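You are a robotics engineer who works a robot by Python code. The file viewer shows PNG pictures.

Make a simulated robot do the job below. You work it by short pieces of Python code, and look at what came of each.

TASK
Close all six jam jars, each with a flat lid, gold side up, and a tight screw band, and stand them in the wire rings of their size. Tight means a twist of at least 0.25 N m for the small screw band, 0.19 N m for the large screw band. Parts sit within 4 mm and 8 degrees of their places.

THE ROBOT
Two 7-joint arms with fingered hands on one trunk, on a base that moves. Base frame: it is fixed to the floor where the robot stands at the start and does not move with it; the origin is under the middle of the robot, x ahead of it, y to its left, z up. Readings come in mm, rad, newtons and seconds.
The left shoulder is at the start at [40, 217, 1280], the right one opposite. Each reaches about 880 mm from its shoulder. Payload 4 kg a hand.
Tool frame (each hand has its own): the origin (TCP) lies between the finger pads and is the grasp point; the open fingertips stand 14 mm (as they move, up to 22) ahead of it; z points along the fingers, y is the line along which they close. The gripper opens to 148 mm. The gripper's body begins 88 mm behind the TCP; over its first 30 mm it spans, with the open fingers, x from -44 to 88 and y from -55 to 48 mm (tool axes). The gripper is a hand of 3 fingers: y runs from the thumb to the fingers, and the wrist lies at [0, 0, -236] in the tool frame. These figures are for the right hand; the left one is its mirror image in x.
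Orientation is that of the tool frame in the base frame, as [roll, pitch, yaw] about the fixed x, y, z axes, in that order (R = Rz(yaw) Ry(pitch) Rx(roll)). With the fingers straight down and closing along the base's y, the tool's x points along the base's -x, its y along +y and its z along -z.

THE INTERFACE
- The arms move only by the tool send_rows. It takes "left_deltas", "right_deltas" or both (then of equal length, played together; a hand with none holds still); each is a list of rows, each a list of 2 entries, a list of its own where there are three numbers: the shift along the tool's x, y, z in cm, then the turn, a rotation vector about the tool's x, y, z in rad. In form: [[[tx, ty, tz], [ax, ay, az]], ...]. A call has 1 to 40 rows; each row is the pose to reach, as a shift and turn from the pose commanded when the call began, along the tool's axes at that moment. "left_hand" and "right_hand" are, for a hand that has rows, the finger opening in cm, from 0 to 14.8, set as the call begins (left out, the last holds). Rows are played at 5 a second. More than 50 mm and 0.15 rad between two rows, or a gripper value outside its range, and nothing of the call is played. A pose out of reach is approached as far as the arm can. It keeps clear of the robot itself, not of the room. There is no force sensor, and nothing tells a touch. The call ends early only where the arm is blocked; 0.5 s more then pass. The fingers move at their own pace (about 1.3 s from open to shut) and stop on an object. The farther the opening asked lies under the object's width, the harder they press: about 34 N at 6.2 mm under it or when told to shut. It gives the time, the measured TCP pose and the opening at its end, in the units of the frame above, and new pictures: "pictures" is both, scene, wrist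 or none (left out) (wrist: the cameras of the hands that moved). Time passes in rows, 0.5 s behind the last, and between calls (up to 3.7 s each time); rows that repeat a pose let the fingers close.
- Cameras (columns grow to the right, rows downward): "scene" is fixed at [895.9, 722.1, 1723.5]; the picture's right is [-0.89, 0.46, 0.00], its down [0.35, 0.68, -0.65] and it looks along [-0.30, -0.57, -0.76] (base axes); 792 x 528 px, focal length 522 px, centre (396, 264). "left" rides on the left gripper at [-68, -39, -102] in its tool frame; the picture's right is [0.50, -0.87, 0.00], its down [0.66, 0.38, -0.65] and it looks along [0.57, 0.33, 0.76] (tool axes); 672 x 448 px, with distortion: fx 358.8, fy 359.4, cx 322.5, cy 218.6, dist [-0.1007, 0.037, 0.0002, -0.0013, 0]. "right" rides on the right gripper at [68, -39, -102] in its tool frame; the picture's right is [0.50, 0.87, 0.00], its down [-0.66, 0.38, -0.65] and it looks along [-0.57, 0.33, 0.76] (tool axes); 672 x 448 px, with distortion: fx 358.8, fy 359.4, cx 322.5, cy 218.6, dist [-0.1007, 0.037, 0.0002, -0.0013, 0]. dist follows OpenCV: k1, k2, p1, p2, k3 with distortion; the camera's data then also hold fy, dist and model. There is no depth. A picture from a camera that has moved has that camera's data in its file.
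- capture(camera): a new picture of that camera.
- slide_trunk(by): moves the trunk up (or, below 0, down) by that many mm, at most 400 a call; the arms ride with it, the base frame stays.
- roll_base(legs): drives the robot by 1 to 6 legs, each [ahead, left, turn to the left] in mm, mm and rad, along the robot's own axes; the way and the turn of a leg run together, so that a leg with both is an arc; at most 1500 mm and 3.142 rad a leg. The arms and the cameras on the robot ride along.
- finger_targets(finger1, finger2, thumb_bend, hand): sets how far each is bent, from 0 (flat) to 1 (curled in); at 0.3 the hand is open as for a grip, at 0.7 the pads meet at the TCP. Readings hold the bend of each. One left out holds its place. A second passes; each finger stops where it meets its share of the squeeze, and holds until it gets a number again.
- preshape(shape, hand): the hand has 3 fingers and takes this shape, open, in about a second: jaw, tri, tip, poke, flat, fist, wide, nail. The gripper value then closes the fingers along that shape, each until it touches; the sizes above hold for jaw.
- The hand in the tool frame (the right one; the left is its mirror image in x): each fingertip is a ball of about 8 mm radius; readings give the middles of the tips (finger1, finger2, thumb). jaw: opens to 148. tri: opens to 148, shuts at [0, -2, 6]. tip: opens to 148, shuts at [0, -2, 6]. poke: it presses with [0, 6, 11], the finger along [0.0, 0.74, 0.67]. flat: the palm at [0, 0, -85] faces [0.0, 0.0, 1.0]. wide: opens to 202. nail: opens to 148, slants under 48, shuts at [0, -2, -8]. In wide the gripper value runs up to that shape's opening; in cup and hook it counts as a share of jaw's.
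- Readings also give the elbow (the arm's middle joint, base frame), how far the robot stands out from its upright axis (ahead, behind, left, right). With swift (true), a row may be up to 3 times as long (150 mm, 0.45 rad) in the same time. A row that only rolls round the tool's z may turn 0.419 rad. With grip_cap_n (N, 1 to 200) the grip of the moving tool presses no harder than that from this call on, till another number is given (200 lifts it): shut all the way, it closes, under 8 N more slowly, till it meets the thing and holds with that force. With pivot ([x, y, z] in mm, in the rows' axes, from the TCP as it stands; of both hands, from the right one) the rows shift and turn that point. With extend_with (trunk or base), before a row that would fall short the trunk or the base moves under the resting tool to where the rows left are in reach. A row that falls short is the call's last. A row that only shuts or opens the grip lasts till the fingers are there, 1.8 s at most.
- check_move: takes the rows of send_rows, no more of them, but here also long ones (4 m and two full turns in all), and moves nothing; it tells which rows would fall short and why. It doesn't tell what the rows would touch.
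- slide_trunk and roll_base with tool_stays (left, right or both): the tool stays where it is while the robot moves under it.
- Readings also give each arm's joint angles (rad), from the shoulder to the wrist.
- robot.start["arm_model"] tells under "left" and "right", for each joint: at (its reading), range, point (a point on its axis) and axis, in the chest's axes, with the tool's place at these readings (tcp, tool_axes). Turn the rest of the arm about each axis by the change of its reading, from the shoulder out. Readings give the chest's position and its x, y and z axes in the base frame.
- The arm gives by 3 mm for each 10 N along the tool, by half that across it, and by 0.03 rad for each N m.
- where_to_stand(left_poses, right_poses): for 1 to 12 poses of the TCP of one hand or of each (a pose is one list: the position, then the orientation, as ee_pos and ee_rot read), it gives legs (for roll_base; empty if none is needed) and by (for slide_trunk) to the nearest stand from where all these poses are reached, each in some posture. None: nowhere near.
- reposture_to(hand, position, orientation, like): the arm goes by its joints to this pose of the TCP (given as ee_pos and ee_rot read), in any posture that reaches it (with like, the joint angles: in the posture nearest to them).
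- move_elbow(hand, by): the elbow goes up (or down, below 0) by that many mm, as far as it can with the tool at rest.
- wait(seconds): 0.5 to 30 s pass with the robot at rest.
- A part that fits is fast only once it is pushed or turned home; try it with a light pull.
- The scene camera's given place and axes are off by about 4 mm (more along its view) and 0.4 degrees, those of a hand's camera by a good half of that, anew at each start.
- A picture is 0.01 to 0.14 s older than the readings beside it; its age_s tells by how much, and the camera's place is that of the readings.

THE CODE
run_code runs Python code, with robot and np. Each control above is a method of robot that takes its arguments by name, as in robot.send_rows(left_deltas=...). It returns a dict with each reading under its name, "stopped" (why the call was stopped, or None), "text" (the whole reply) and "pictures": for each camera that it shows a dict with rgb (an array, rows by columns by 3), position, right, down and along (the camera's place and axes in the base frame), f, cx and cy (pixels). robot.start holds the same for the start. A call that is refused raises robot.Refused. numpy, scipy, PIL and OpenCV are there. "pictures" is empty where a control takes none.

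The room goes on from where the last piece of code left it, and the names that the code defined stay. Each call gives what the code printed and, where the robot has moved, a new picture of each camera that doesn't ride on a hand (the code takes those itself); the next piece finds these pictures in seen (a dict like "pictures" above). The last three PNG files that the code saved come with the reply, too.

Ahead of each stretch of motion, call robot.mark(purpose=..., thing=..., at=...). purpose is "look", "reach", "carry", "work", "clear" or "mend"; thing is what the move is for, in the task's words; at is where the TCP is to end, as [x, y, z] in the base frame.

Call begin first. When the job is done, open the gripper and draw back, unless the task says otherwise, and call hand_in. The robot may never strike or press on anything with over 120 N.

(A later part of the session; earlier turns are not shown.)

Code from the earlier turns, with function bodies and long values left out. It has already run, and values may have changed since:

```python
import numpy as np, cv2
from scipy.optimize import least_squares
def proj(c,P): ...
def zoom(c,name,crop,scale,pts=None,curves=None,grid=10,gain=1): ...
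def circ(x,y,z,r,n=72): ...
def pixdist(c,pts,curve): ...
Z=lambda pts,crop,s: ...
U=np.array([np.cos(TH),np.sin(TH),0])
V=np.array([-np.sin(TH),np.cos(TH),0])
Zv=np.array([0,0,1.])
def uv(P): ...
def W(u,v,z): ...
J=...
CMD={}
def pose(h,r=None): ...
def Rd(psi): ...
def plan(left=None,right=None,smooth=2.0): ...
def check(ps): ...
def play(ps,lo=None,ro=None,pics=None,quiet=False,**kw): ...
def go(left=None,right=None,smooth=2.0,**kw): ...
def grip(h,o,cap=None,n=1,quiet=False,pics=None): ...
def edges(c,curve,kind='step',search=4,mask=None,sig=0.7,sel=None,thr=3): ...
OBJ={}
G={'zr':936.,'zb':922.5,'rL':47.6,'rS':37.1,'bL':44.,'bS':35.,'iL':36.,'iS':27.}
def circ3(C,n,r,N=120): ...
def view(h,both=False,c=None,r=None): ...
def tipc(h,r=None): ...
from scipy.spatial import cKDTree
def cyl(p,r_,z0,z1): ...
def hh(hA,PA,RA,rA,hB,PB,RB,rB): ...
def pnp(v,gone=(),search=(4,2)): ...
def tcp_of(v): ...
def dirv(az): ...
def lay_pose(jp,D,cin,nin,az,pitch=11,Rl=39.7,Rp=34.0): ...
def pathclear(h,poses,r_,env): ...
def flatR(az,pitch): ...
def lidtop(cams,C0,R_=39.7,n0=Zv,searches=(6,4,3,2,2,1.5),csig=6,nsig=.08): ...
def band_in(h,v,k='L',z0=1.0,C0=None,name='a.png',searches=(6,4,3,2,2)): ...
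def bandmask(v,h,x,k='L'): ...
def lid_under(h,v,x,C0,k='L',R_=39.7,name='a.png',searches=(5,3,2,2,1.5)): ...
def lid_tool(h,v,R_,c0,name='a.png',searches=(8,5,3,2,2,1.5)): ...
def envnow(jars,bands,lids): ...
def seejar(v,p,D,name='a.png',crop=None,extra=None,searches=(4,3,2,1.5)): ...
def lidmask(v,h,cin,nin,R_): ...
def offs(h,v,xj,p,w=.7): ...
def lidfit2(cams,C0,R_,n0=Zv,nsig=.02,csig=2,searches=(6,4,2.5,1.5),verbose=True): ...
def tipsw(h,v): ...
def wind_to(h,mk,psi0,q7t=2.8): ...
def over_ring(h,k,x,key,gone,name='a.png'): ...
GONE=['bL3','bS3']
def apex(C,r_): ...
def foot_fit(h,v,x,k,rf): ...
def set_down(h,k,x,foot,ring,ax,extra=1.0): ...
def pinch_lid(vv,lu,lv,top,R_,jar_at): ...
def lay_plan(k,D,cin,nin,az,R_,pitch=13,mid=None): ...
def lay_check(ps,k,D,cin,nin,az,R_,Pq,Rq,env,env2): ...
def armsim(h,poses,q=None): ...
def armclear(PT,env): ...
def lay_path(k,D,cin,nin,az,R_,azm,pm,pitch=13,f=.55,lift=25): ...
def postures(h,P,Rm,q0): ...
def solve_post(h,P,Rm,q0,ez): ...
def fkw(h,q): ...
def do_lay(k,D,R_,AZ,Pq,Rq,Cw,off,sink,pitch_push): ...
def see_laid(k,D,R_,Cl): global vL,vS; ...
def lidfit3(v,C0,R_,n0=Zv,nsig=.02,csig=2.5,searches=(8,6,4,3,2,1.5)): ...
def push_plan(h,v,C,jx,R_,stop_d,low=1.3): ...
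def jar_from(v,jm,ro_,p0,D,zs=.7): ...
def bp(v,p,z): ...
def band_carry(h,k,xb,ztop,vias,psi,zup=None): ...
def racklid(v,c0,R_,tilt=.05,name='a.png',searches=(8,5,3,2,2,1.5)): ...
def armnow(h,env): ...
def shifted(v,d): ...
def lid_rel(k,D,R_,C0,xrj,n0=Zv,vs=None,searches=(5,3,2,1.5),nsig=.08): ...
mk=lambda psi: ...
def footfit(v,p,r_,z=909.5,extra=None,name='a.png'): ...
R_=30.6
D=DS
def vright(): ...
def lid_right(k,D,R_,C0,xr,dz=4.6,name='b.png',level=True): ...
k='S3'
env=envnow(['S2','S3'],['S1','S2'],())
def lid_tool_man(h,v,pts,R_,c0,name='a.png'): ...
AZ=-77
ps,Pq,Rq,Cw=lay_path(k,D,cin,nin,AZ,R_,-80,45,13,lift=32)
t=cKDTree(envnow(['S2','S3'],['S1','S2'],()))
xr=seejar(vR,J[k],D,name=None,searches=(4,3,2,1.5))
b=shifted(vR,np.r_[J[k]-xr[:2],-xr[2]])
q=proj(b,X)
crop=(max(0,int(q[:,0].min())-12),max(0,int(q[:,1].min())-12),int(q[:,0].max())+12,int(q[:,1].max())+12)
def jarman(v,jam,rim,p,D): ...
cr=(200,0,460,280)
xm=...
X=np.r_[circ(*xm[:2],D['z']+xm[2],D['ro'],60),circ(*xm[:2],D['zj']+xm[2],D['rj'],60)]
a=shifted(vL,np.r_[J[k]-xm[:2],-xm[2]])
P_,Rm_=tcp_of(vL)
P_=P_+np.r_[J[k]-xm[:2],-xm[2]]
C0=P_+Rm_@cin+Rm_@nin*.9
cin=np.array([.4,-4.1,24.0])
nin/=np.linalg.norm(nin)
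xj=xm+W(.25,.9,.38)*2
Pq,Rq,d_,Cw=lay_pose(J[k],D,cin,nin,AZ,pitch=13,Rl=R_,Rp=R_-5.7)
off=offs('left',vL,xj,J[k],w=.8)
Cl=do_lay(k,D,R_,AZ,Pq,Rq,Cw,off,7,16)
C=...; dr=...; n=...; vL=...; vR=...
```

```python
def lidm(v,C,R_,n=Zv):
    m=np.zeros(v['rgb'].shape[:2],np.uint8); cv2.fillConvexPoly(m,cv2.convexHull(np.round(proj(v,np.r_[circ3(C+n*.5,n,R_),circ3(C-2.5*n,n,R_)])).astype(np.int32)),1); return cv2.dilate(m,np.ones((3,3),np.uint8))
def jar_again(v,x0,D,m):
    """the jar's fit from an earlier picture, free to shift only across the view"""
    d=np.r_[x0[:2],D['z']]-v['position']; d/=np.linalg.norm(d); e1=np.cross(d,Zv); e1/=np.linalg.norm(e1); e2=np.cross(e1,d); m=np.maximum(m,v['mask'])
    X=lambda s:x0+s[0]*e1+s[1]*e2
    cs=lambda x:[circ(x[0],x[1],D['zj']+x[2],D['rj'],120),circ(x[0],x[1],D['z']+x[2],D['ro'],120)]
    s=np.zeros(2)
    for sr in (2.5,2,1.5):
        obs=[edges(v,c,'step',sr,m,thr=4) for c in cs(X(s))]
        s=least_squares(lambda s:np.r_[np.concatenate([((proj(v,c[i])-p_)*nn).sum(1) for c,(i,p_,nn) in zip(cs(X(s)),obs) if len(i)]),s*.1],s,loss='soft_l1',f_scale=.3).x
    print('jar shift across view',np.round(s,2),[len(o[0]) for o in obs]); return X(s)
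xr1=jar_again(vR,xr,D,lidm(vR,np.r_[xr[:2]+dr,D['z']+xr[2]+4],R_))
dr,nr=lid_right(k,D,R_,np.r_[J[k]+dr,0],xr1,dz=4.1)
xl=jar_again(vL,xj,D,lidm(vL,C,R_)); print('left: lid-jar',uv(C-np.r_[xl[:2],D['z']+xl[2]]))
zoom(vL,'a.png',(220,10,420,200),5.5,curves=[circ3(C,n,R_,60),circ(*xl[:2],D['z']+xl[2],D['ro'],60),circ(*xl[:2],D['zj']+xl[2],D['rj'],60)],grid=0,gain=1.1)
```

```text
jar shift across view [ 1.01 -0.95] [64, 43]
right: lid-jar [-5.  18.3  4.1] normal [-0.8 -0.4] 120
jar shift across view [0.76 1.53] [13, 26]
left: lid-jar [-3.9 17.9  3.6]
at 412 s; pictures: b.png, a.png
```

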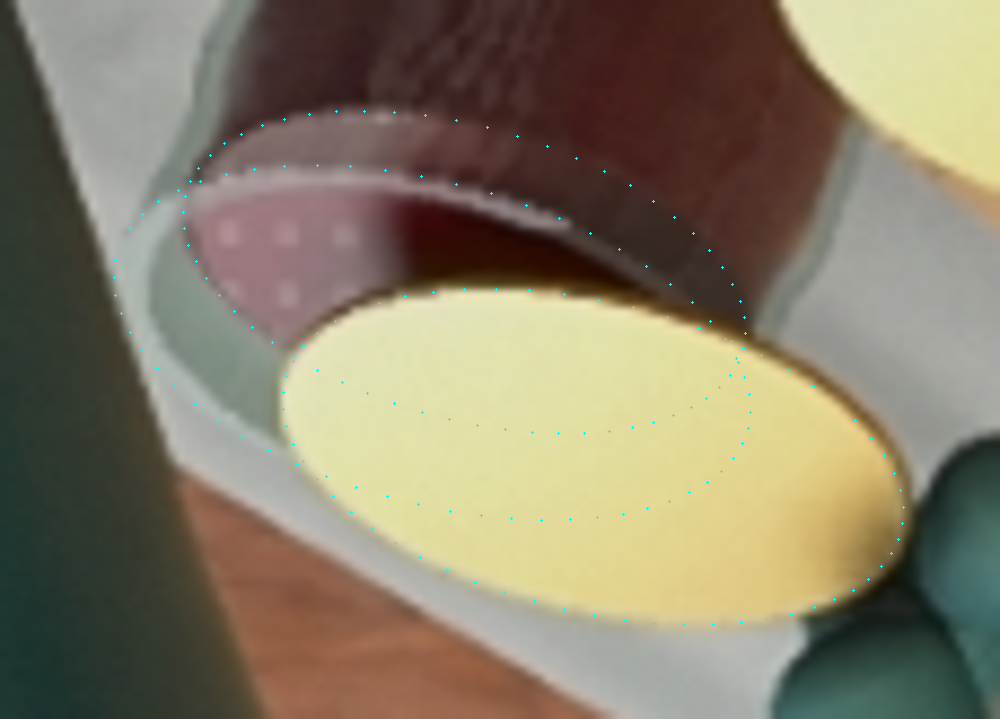

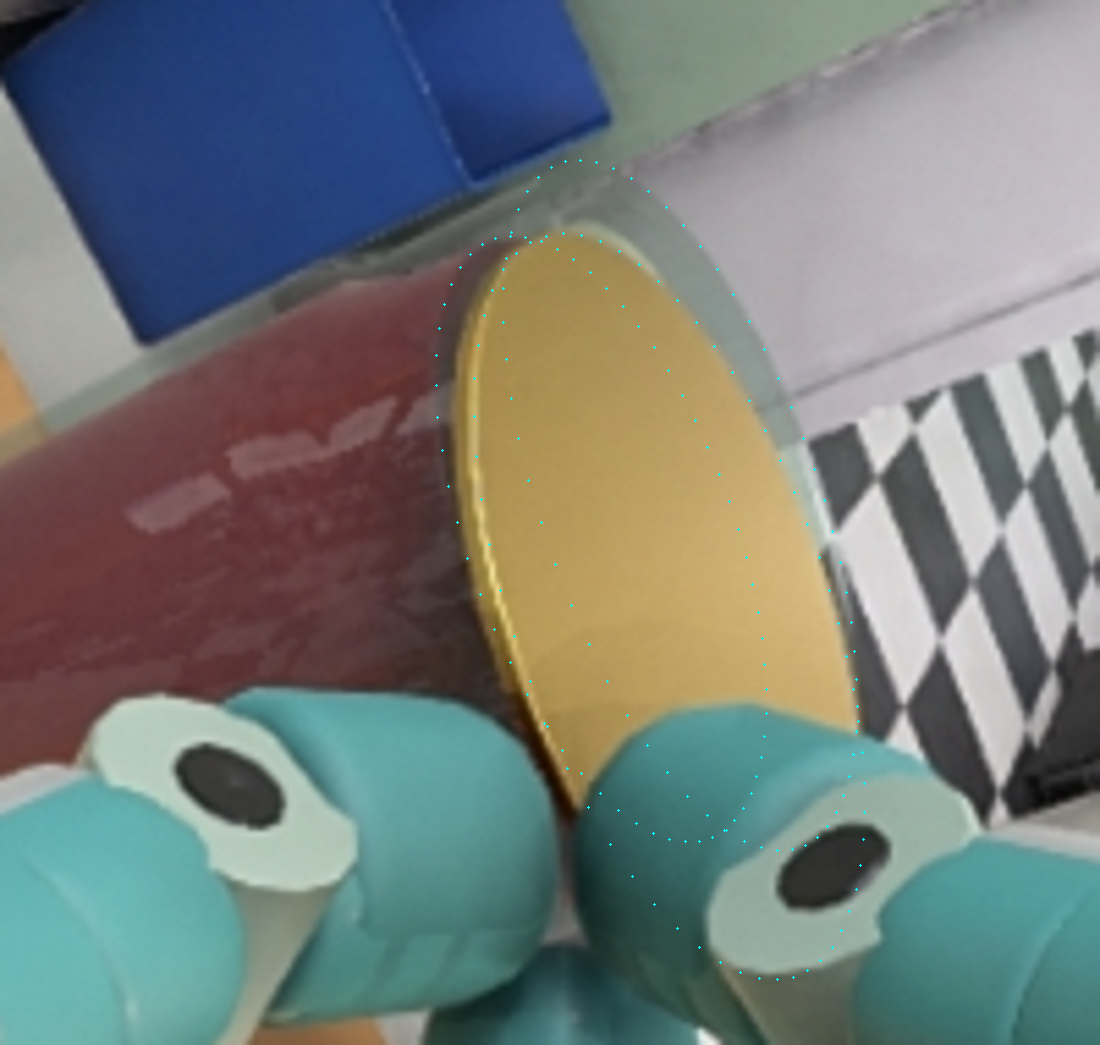

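```python
jx=np.r_[C[:2]-W(-4.3,18.2,0)[:2],0]
wp,e=push_plan('left',vL,C+Zv*.2,jx,R_,7)
go(left=wp,smooth=1.0)
vL=view('left','teal'); vR=view('right','teal')
C0=np.r_[jx[:2],C[2]+.7]-e*7
C,n=lidfit2([vL],C0,R_,nsig=.04,searches=(6,4,2.5,1.5))
print('tips-lid',[uv(t-C).tolist() for t in tipsw('left',vL)])
xl=jar_again(vL,xl,D,lidm(vL,C,R_,n)); print('left: lid-jar',uv(C-np.r_[xl[:2],D['z']+xl[2]]))
zoom(vL,'a.png',(220,10,420,200),5.5,curves=[circ3(C,n,R_,60),circ(*xl[:2],D['z']+xl[2],D['ro'],60),circ(*xl[:2],D['zj']+xl[2],D['rj'],60)],grid=0,gain=1.1)
xr1=jar_again(vR,xr1,D,lidm(vR,np.r_[xr1[:2],D['z']+xr1[2]+4.5]-e*7,R_))
for dz in (5.5,4.2): dr,nr=lid_right(k,D,R_,np.r_[J[k],0]-e*7,xr1,dz=dz,level=False)
```

```text
d 18.7 push az -76.7 side -0.2 gap 4.2 thumb below top -0.3
t 414.5 stopped None chest z 1280.7
  left uvz [ 772.2 -487.  1007.2] z-axis [ 0.217 -0.936 -0.278] psi 0.232 open 4.1  err(uvz) [ 1.8 -2.1  0.2] rot(tool) [-0.003  -0.0014 -0.0014]
     q [1.087, 0.18, -1.319, 1.051, -1.019, 0.611, -1.454] elbow [ 514.3  -79.1 1118.4] tips [[-8.7, 5.0, 5.4], [9.0, 4.2, 6.4], [-0.1, -10.1, 5.5]]
lid top [ 781.2 -525.6 1011.7] normal [-1.5  8.2] [(45, 0.1), (21, 0.15)]
tips-lid [[0.5, 37.9, -10.5], [-16.5, 32.7, -10.0], [-6.9, 31.8, 3.9]]
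jar shift across view [-0.7  -0.25] [28, 7]
left: lid-jar [-1.7  7.2  6.2]
jar shift across view [-0.15 -0.15] [51, 36]
right: lid-jar [-0.7  8.4  5.5] normal [-4.5 10.6] 100
right: lid-jar [1.4 9.3 4.2] normal [-5.1 11.1] 98
at 414 s; pictures: scene, a.png, b.png
```

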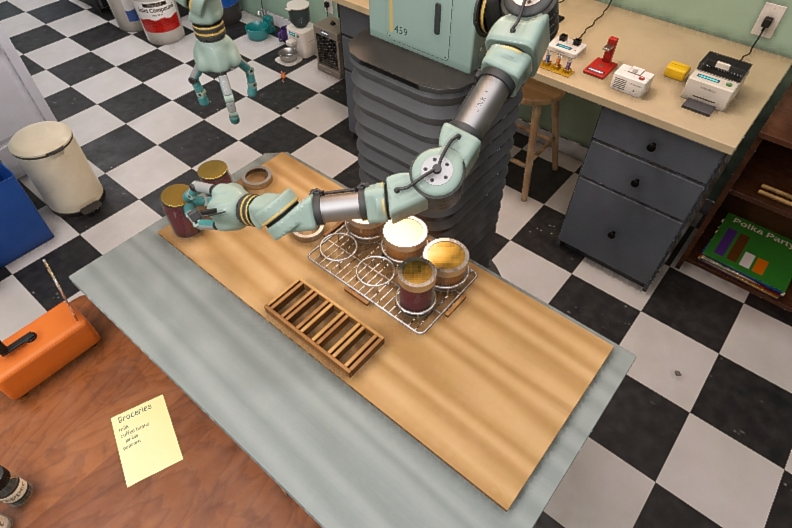

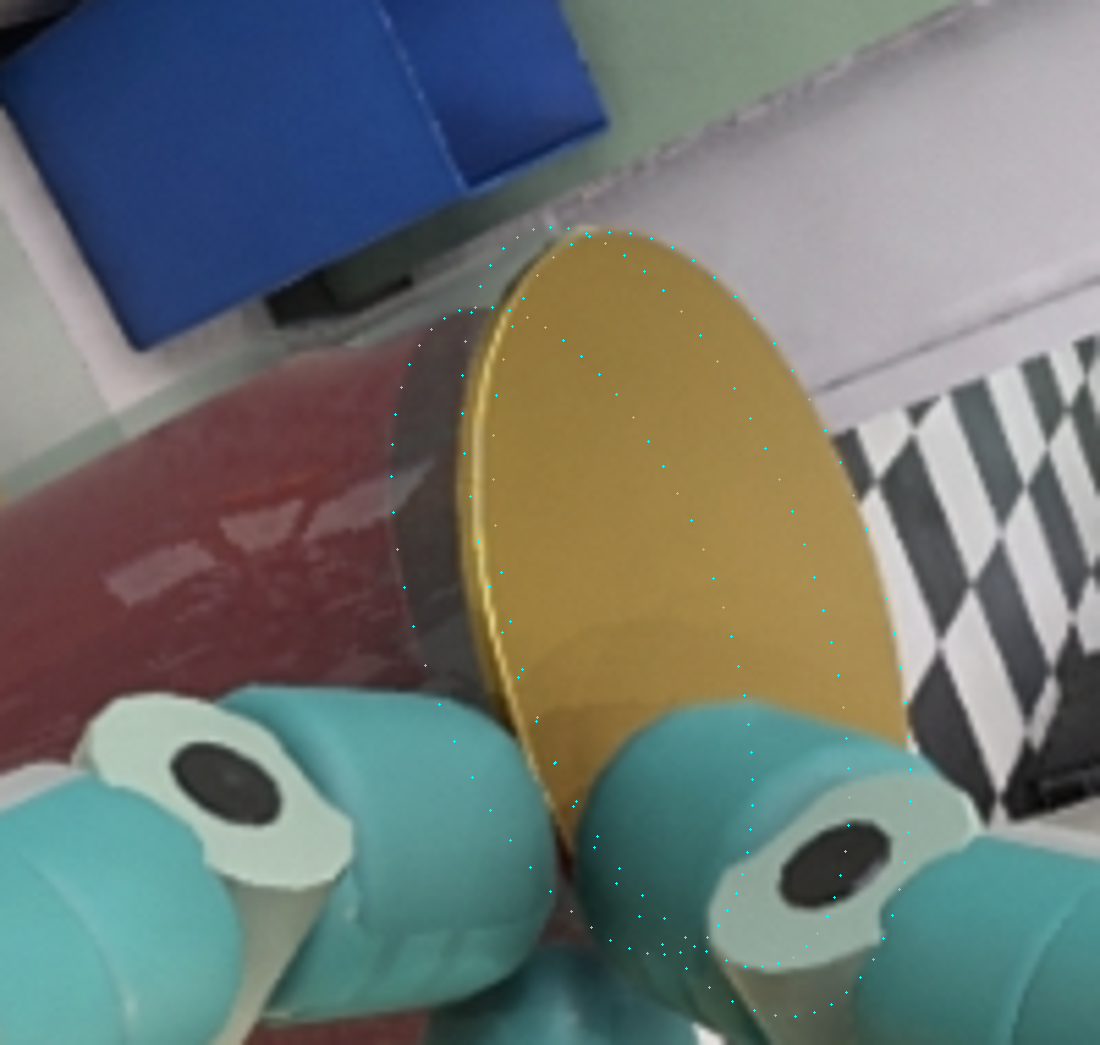

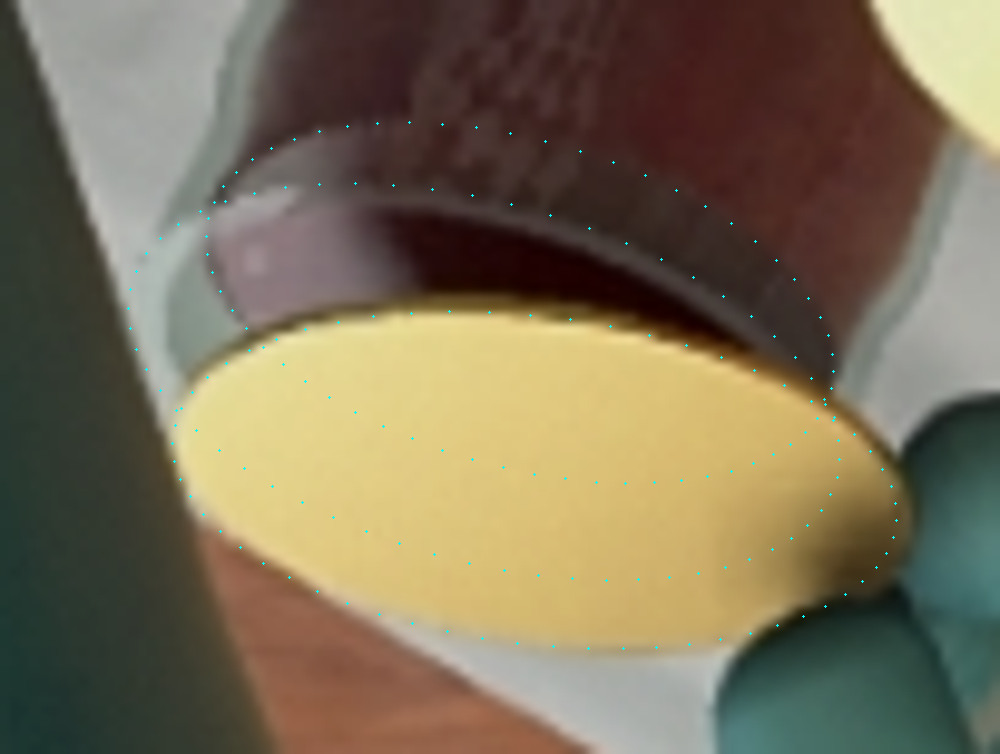

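```python
P0,R0=CMD['left']; mv=W(1.5,-7.2,0)
go(left=[(P0+mv+Zv*.1,None,2.2,.1),(P0+mv-Zv*1.2,None,2,.1),(P0+mv-Zv*.2-dirv(AZ)*5,None,3,.1)],smooth=1.0)
vL=view('left','teal'); vR=view('right','teal')
C,n=lidfit2([vL],np.r_[xl[:2],D['z']+xl[2]+1.8],R_,nsig=.04,searches=(6,4,2.5,1.5))
xl=jar_again(vL,xl,D,lidm(vL,C,R_,n)); print('left: lid-jar',uv(C-np.r_[xl[:2],D['z']+xl[2]]))
zoom(vL,'a.png',(220,10,420,200),5.5,curves=[circ3(C,n,R_,60),circ(*xl[:2],D['zj']+xl[2],D['rj'],60)],grid=0,gain=1.1)
dr,nr=lid_right(k,D,R_,np.r_[J[k],0],xr1,dz=1.8,level=False)
```

```text
t 416.2 stopped None chest z 1280.7
  left uvz [ 771.2 -489.9 1008.1] z-axis [ 0.217 -0.936 -0.278] psi 0.232 open 4.1  err(uvz) [ 0.4 -2.7  1.3] rot(tool) [-0.003  -0.0014 -0.0014]
     q [1.089, 0.175, -1.319, 1.047, -1.021, 0.607, -1.45] elbow [ 511.4  -78.6 1121.2] tips [[-8.7, 5.0, 5.4], [9.0, 4.2, 6.4], [-0.1, -10.1, 5.5]]
lid top [ 783.3 -533.2 1007.8] normal [ 0.4 -0.5] [(46, 0.08), (20, 0.21)]
jar shift across view [-0.04  0.33] [25, 0]
left: lid-jar [ 0.3 -0.3  2. ]
right: lid-jar [-0.  -1.3  1.8] normal [-1.1 -1.5] 111
at 416 s; pictures: scene, a.png, b.png
```

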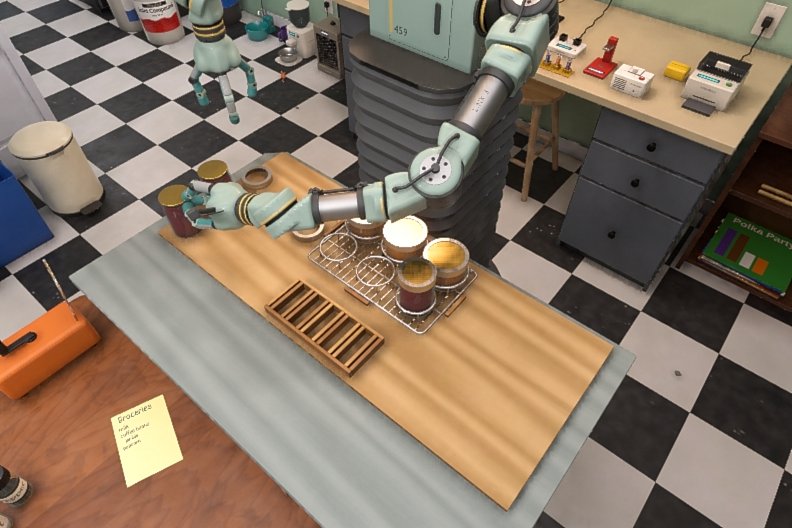

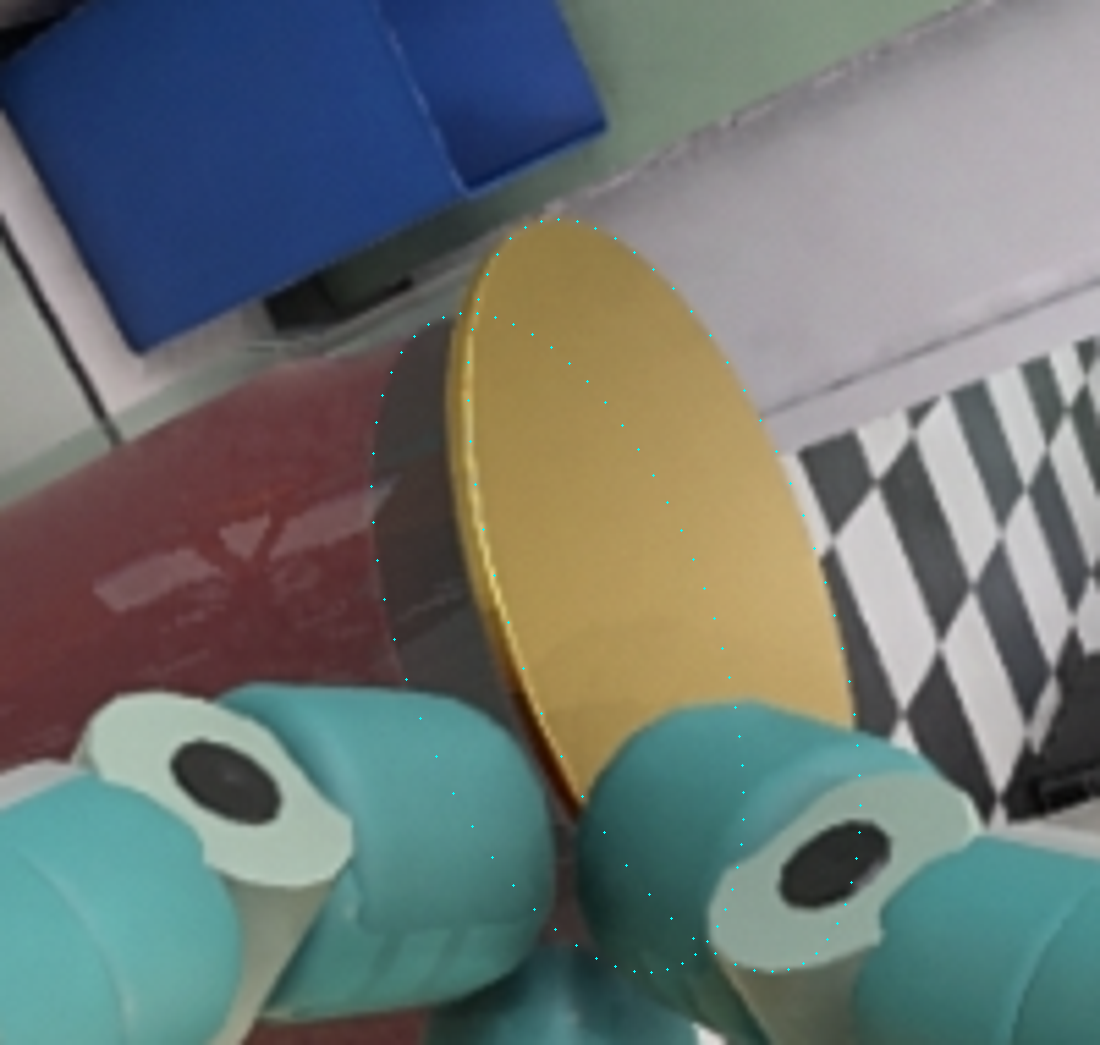

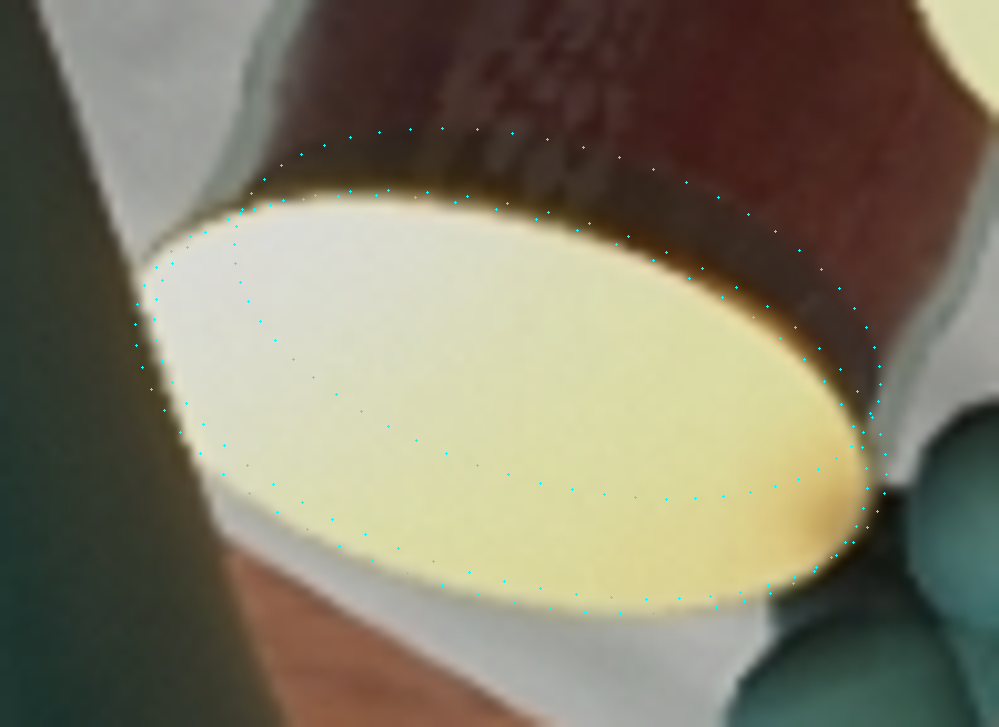

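```python
J['S2']=W(681.9,-543,0)[:2]; J['S3']=W(782,-535.4,0)[:2]
P0,R0=CMD['left']; park=W(680,150,1110)
wl=[(P0-dirv(AZ)*12+Zv*10,None,9,.1),(P0-dirv(AZ)*80+Zv*60,flatR(-78,30),28,.13),(W(715,-150,1100),flatR(-62,70),36,.13),(park,Rd(np.radians(80)),36,.13)]
PR,RR=CMD['right']; hovR=np.r_[OBJ['bS1'],965.]+W(.5,1,0)
turn=np.radians(150)-np.arctan2(-RR[:,1]@U,RR[:,1]@V)
wr=[(W(572,-553,1050),float(-turn),20,.14),(hovR+Zv*25,None,18,.14),(hovR,None,12,.1)]
ps=plan(left=wl,right=wr,smooth=3); check(ps)
env=envnow(['S2','S3'],['S1','S2'],())
Q,E,PT=armsim('left',ps['left']); print(Q[-1].round(2),Q[:,4].min(),E.max(),armclear(PT,env),pathclear('left',ps['left'][2:],25,env))
Q,E,PT=armsim('right',ps['right']); print(Q[-1].round(2),pathclear('right',ps['right'],55,env),pathclear('right',[(np.r_[OBJ['bS1'],935],ps['right'][-1][1])],51,envnow(['S2','S3'],['S2'],())))
print([hh('left',*a,25,'right',*b,60)[0] for a,b in zip(ps['left'],ps['right'])][:10])
```

```text
24 rows; every row is in reach
left fingertips at the last pose, as now bent (base frame): [[562.0, 410.0, 1106.0], [566.0, 393.0, 1106.0], [579.0, 405.0, 1106.0]]
right fingertips at the last pose, as now bent (base frame): [[796.0, -307.0, 958.0], [695.0, -295.0, 958.0], [756.0, -214.0, 959.0]]
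[ 2.17  0.87 -2.51  1.21 -1.5   1.56 -0.54] -1.4991088957753869 0.0016225843384733557 75.0 (24.3, 0, 17, [785.0, -502.0, 1009.0])
[ 1.52  0.79 -1.78  2.01 -2.2   1.63 -0.3 ] (32.2, 23, 17, [599.0, -572.0, 924.0]) (12.0, 0, 17, 'board')
[166.4, 166.3, 167.3, 171.0, 177.7, 189.8, 206.7, 229.1, 252.1, 268.5]
at 416 s; pictures: scene
```

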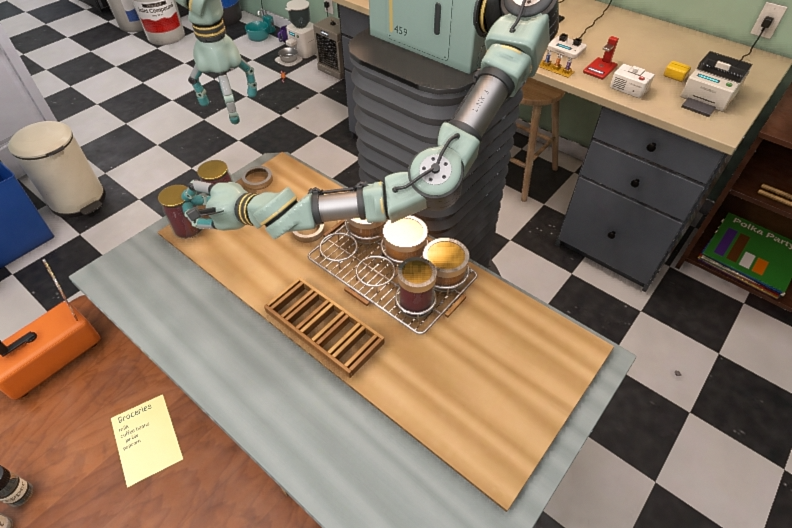

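```python
turn=np.radians(270)-np.arctan2(-RR[:,1]@U,RR[:,1]@V)
wr=[(W(576,-549,1035),float(-turn),20,.146),(hovR+Zv*20,None,18,.14),(hovR,None,12,.1)]
wl=[(P0-dirv(AZ)*12+Zv*10,None,9,.1),(P0-dirv(AZ)*80+Zv*60,flatR(-78,30),24,.12),(W(715,-150,1100),flatR(-62,70),28,.12),(park,Rd(np.radians(80)),28,.12)]
ps=plan(left=wl,right=wr,smooth=3); check(ps)
Q,E,PT=armsim('right',ps['right']); print(Q[-1].round(2),pathclear('right',ps['right'],55,env),pathclear('right',[(np.r_[OBJ['bS1'],925.3]+Zv*z,ps['right'][-1][1]) for z in (12,)],51,envnow(['S2','S3'],['S2'],())))
print(min(hh('left',*a,25,'right',*b,60)[0] for a,b in zip(ps['left'],ps['right'])))
assert abs(Q[-1][6])<2.8 and pathclear('right',ps['right'],55,env)[0]>15
robot.mark(purpose='reach',thing='small screw band',at=list(np.r_[OBJ['bS1'],925.3]))
play(ps,lo=24,ro=86,grip_cap_n=20)
h='right'
vR=view('right','teal'); vv,e=pnp(vR,gone=GONE); print(np.round(e,2))
zoom(vv,'a.png',(0,0,672,448),2,grid=0,curves=[circ(*OBJ[q],G['zb'],G[r_+q[1]]) for q in ('bS1',) for r_ in 'bi'])
print(uv(tcp_of(vv)[0]),uv(pose(h)[0]),uv(CMD[h][0]))
```

```text
37 rows; every row is in reach
left fingertips at the last pose, as now bent (base frame): [[562.0, 410.0, 1106.0], [566.0, 393.0, 1106.0], [579.0, 405.0, 1106.0]]
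right fingertips at the last pose, as now bent (base frame): [[756.0, -214.0, 959.0], [796.0, -308.0, 958.0], [695.0, -296.0, 958.0]]
[ 1.69  0.75 -2.01  2.01 -2.06  1.43 -2.29] (28.5, 25, 17, [649.0, -540.0, 1009.0]) (14.3, 0, 17, 'board')
166.7
t 424.7 stopped None chest z 1282.5
  left uvz [ 679.9  146.7 1110.6] z-axis [-0.     0.001 -1.   ] psi 1.400 open 24.0  err(uvz) [-0.1 -3.3  0.6] rot(tool) [-0.0006 -0.001  -0.0033]
     q [2.058, 0.955, -2.211, 1.251, -1.772, 1.735, -0.52] elbow [ 397.7  167.9 1375.7] tips [[-17.7, 9.8, 5.7], [17.0, 9.9, 5.4], [-0.5, -20.4, 6.4]]
  right uvz [ 582.2 -544.9  964.1] z-axis [-0.001 -0.003 -1.   ] psi -1.566 open 85.9  err(uvz) [-0.2 -2.9 -0.9] rot(tool) [ 0.0006 -0.003  -0.0052]
     q [1.672, 0.768, -1.993, 2.025, -2.086, 1.452, -2.304] elbow [ 471.6 -779.2 1300.1] tips [[44.2, 24.6, 6.2], [-43.7, 25.8, 6.2], [0.5, -50.9, 5.8]]
[ 0.48  1.82  2.24 -1.93  0.55  0.15]
[ 582.6 -546.5  962.5] [ 582.2 -544.9  964.1] [ 582.4 -542.   965. ]
at 425 s; pictures: scene, a.png
```

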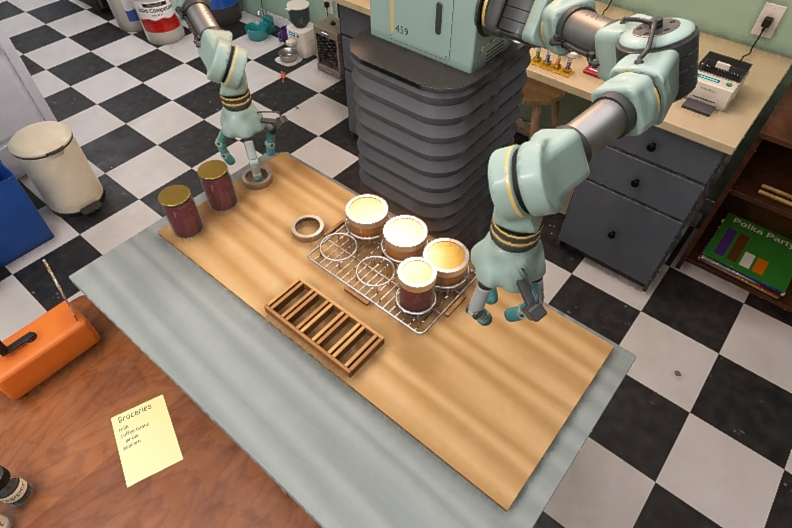

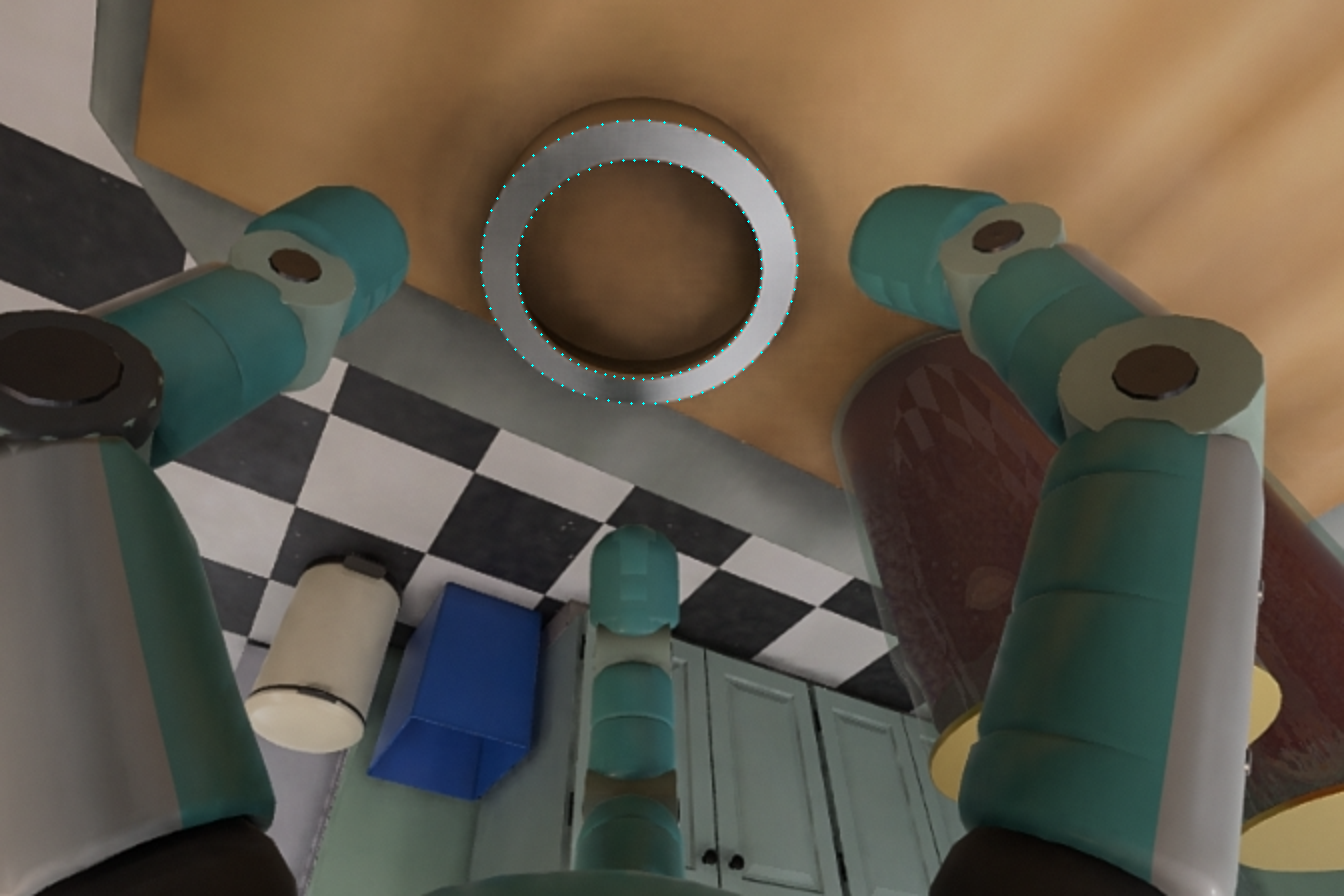

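```python
off=CMD[h][0]-(tcp_of(vv)[0]*.6+pose(h)[0]*.4); off[2]=CMD[h][0][2]-(tcp_of(vv)[0][2]*.3+pose(h)[0][2]*.7)-.8
Rt=CMD[h][1]; Pg=np.r_[OBJ['bS1'],925.2]+off+Rt@np.array([-.5,1.,0]); print(uv(off))
go(right=[(Pg+Zv*15,Rt,10,.06),(Pg,Rt,6,.1)],smooth=1.5,quiet=True)
print(uv(pose(h)[0]))
grip(h,60,20,n=2); print(tipc(h))
vR=view(h,'teal'); xb=band_in(h,vR,'S',C0=np.r_[tipc(h)[0],0.])
k='S2'; GONE.append('bS1')
vias=[W(586,-543,1012),W(625,-543,1052)]
mk=lambda psi:band_carry(h,k,xb,1006.5,vias,psi)
psi=wind_to(h,mk,.4,2.8); print(psi)
ps={h:mk(psi)}; check(ps)
env=envnow(['S2','S3'],['S2'],()); print(pathclear(h,ps[h][2:],42,env))
t=cKDTree(env); print([int(t.query(cyl(P+Rm@xb[:3],34.1,P[2]-17,P[2]))[0].min()) for P,Rm in ps[h]])
```

```text
[-0.1  3.8  0.6]
[ 582.6 -540.6  924.3]
t 427.5 stopped None chest z 1282.5
  right uvz [ 582.6 -540.7  924.3] z-axis [-0.001 -0.003 -1.   ] psi -1.566 open 64.2  err(uvz) [-0.2 -1.1 -1.5] rot(tool) [ 0.0006 -0.003  -0.0052]
     q [1.585, 0.742, -2.011, 1.981, -2.142, 1.391, -2.265] elbow [ 475.2 -774.2 1273.5] tips [[33.9, 18.7, 5.1], [-33.3, 20.3, 5.1], [0.0, -38.9, 5.0]]
(array([-0.2, -0. ]), 38.9, 5.1)
band top in tool [ 1.2 -1.  -2.7] tilt [-0.011  0.003] [(93, 0.28), (120, 0.26)]
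0.11702924877096876
14 rows; every row is in reach
right fingertips at the last pose, as now bent (base frame): [[842.0, -196.0, 1030.0], [876.0, -253.0, 1030.0], [808.0, -254.0, 1030.0]]
(14.2, 11, 53, [649.0, -547.0, 1009.0])
[33, 33, 33, 32, 31, 28, 19, 12, 21, 24, 22, 17, 11, 9]
at 428 s; pictures: scene, a.png
```

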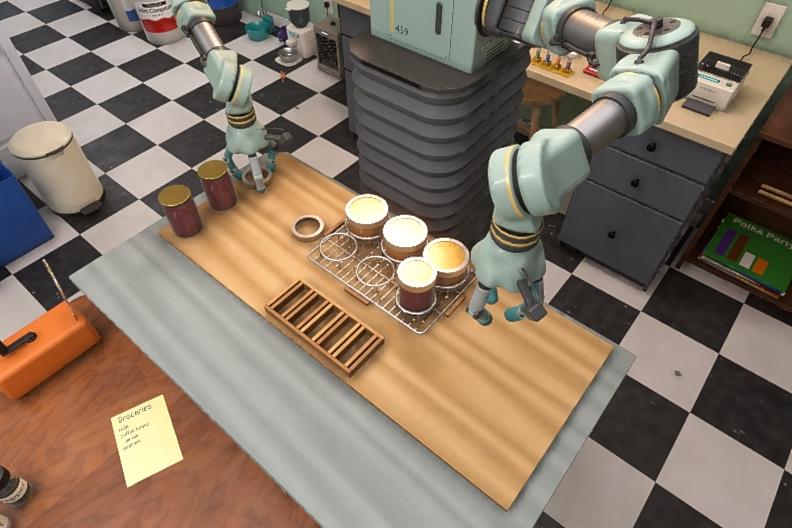

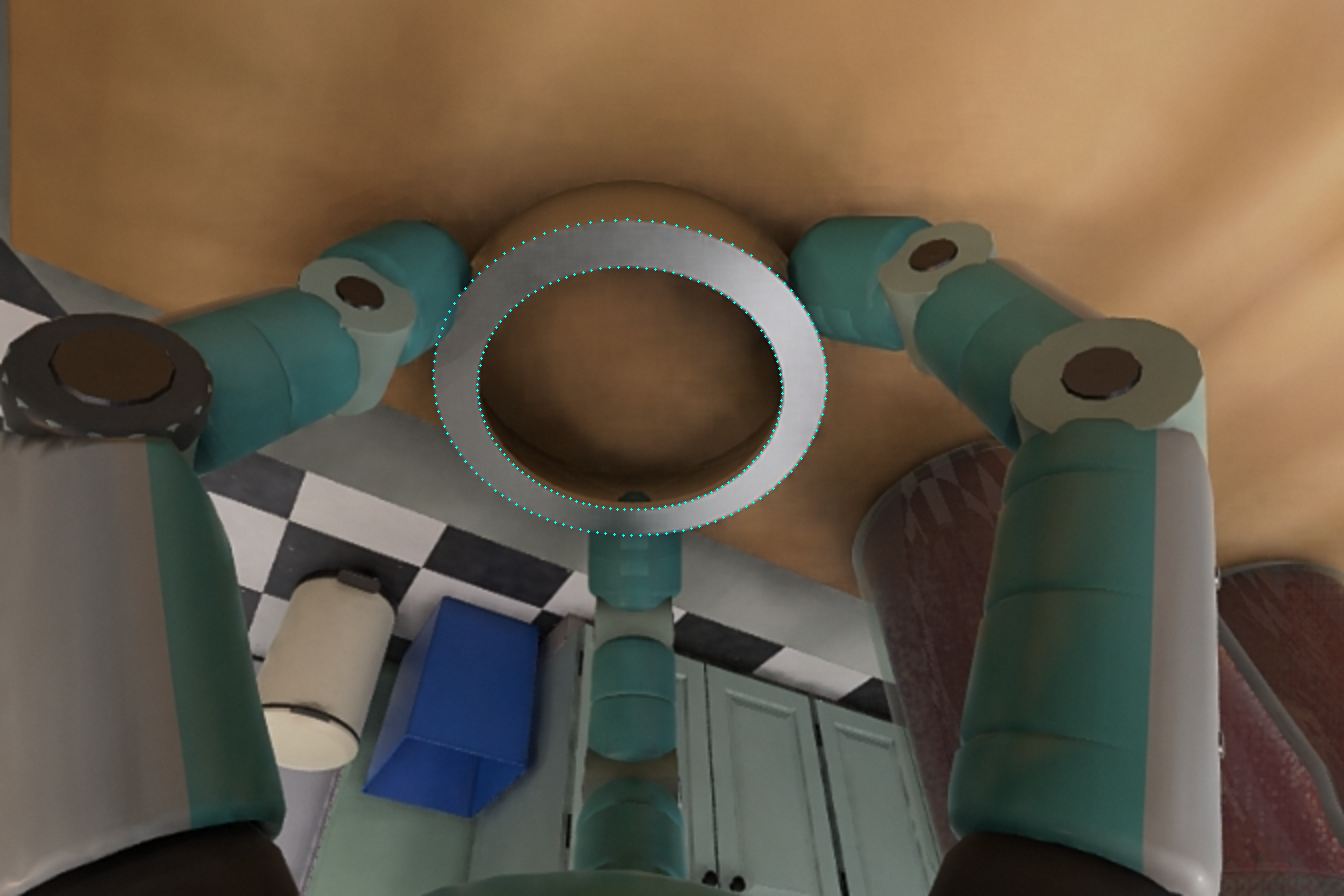

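```python
vias=[W(583,-541,1024),W(625,-542,1057)]
mk=lambda psi:band_carry(h,k,xb,1006.5,vias,psi); ps={h:mk(psi)}
print([int(t.query(cyl(P+Rm@xb[:3],34.1,P[2]-17,P[2]))[0].min()) for P,Rm in ps[h]])
robot.mark(purpose='carry',thing='small screw band',at=list(np.r_[J[k],1013]))
play(ps)
vR=view(h,'teal'); xb=band_in(h,vR,'S',C0=xb[:3],name=None)
C,Cb=lid_under(h,vR,xb,np.r_[J[k],1006.5],'S',30.9); xf=footfit(vR,J[k],31.3,extra=bandmask(vR,h,xb,'S'),name='b.png')
```

```text
[33, 33, 33, 33, 33, 33, 29, 20, 20, 27, 27, 22, 16, 11, 9]
t 430.9 stopped None chest z 1282.5
  right uvz [ 682.9 -544.3 1034.3] z-axis [ 0.003 -0.004 -1.   ] psi -1.458 open 64.0  err(uvz) [-0.2 -0.8 -1.4] rot(tool) [-0.0026 -0.004   0.0038]
     q [1.794, 0.637, -1.963, 1.625, -1.864, 1.555, -2.78] elbow [ 491.  -743.9 1340.9] tips [[33.9, 18.7, 5.1], [-33.9, 21.0, 4.8], [0.0, -38.9, 5.0]]
band top in tool [ 1.  -0.8 -2.7] tilt [-0.004  0.002] [(93, 0.27), (119, 0.23)]
lid top [ 680.4 -541.4 1008.7] [(85, 0.18)] band top [ 680.8 -544.9 1037.8] band-lid [ 0.3 -3.4 29.1]
foot [ 682.8 -541.   909.5] 48
at 431 s; pictures: scene, a.png, b.png
```

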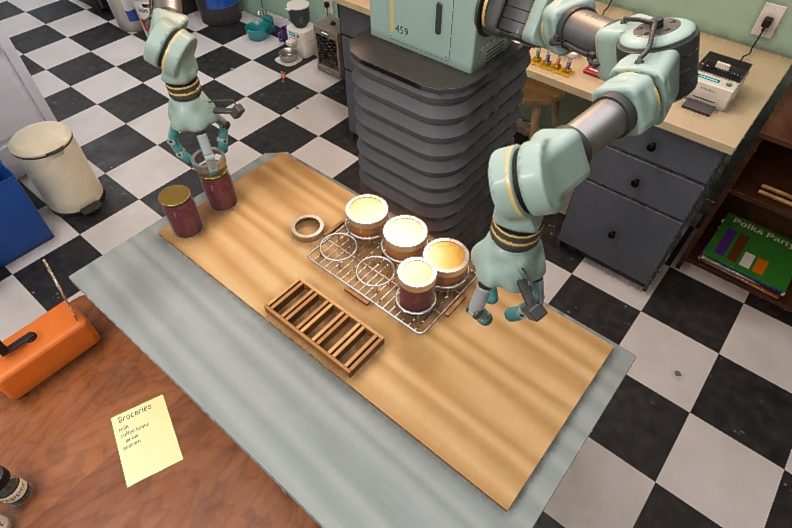

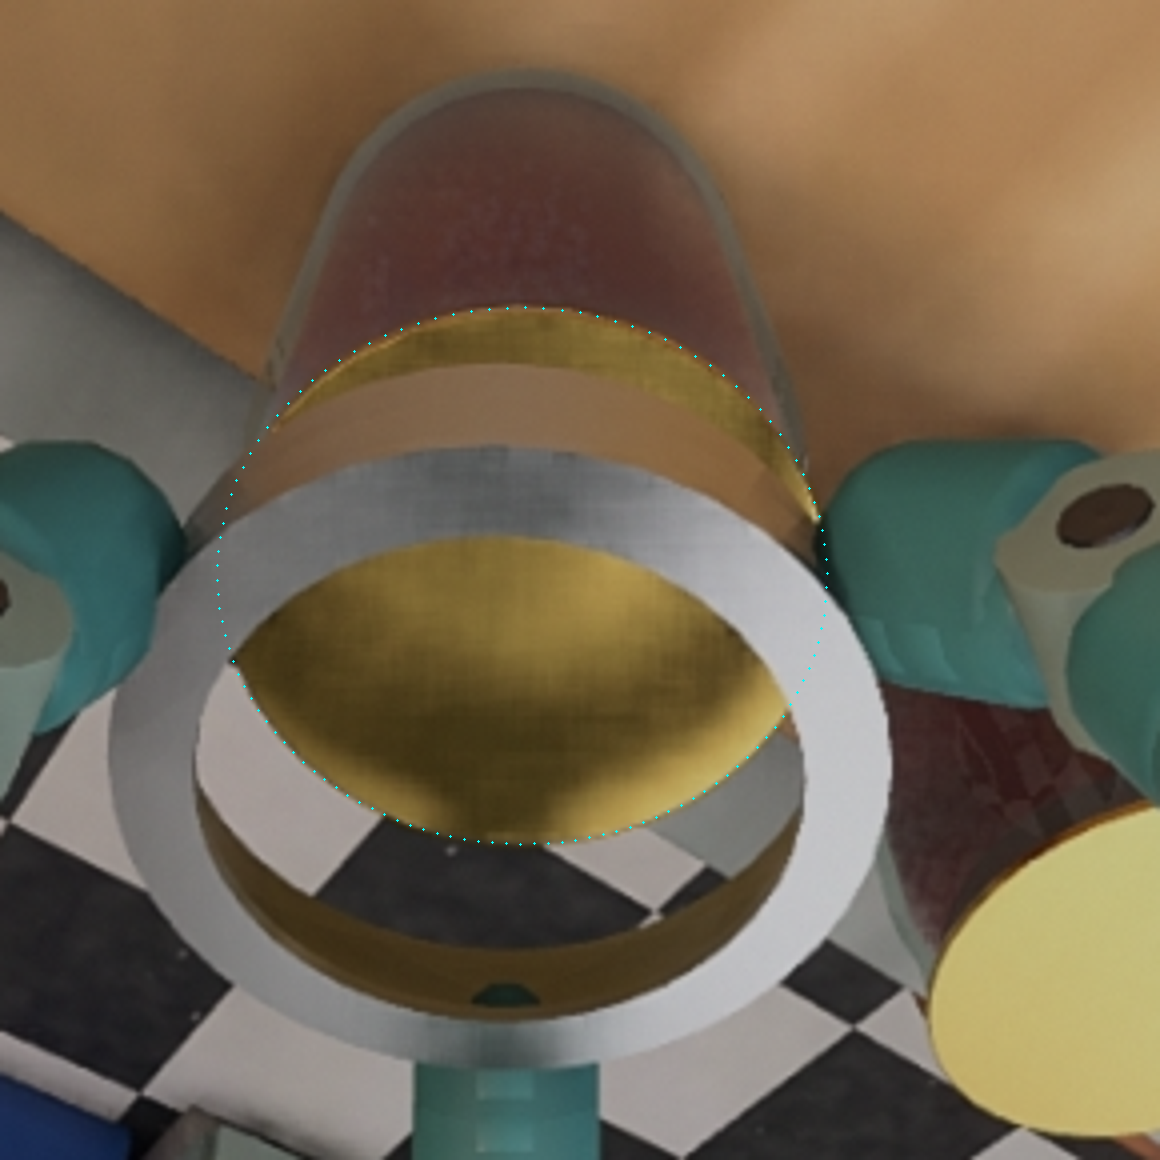

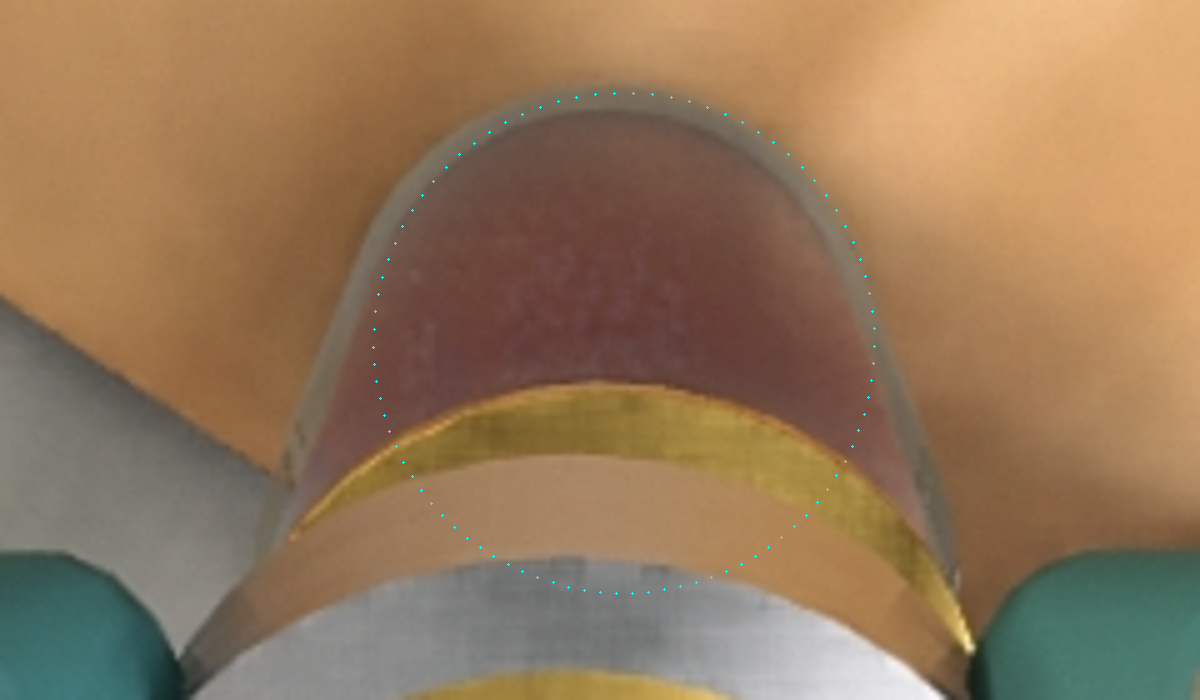

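```python
P0,R0=CMD[h]
go(right=[(P0+W(-.4,3.7,-9.3),None,5,.1)],smooth=1.5,quiet=True)
vR=view(h,'teal'); xb=band_in(h,vR,'S',C0=xb[:3],name=None)
C,Cb=lid_under(h,vR,xb,C,'S',30.9)
```

```text
band top in tool [ 1.  -0.8 -2.6] tilt [-0.004  0.   ] [(92, 0.24), (118, 0.24)]
lid top [ 680.3 -540.8 1008.6] [(49, 0.15)] band top [ 680.3 -541.  1028.7] band-lid [-0.1 -0.2 20.1]
at 432 s; pictures: scene, a.png
```

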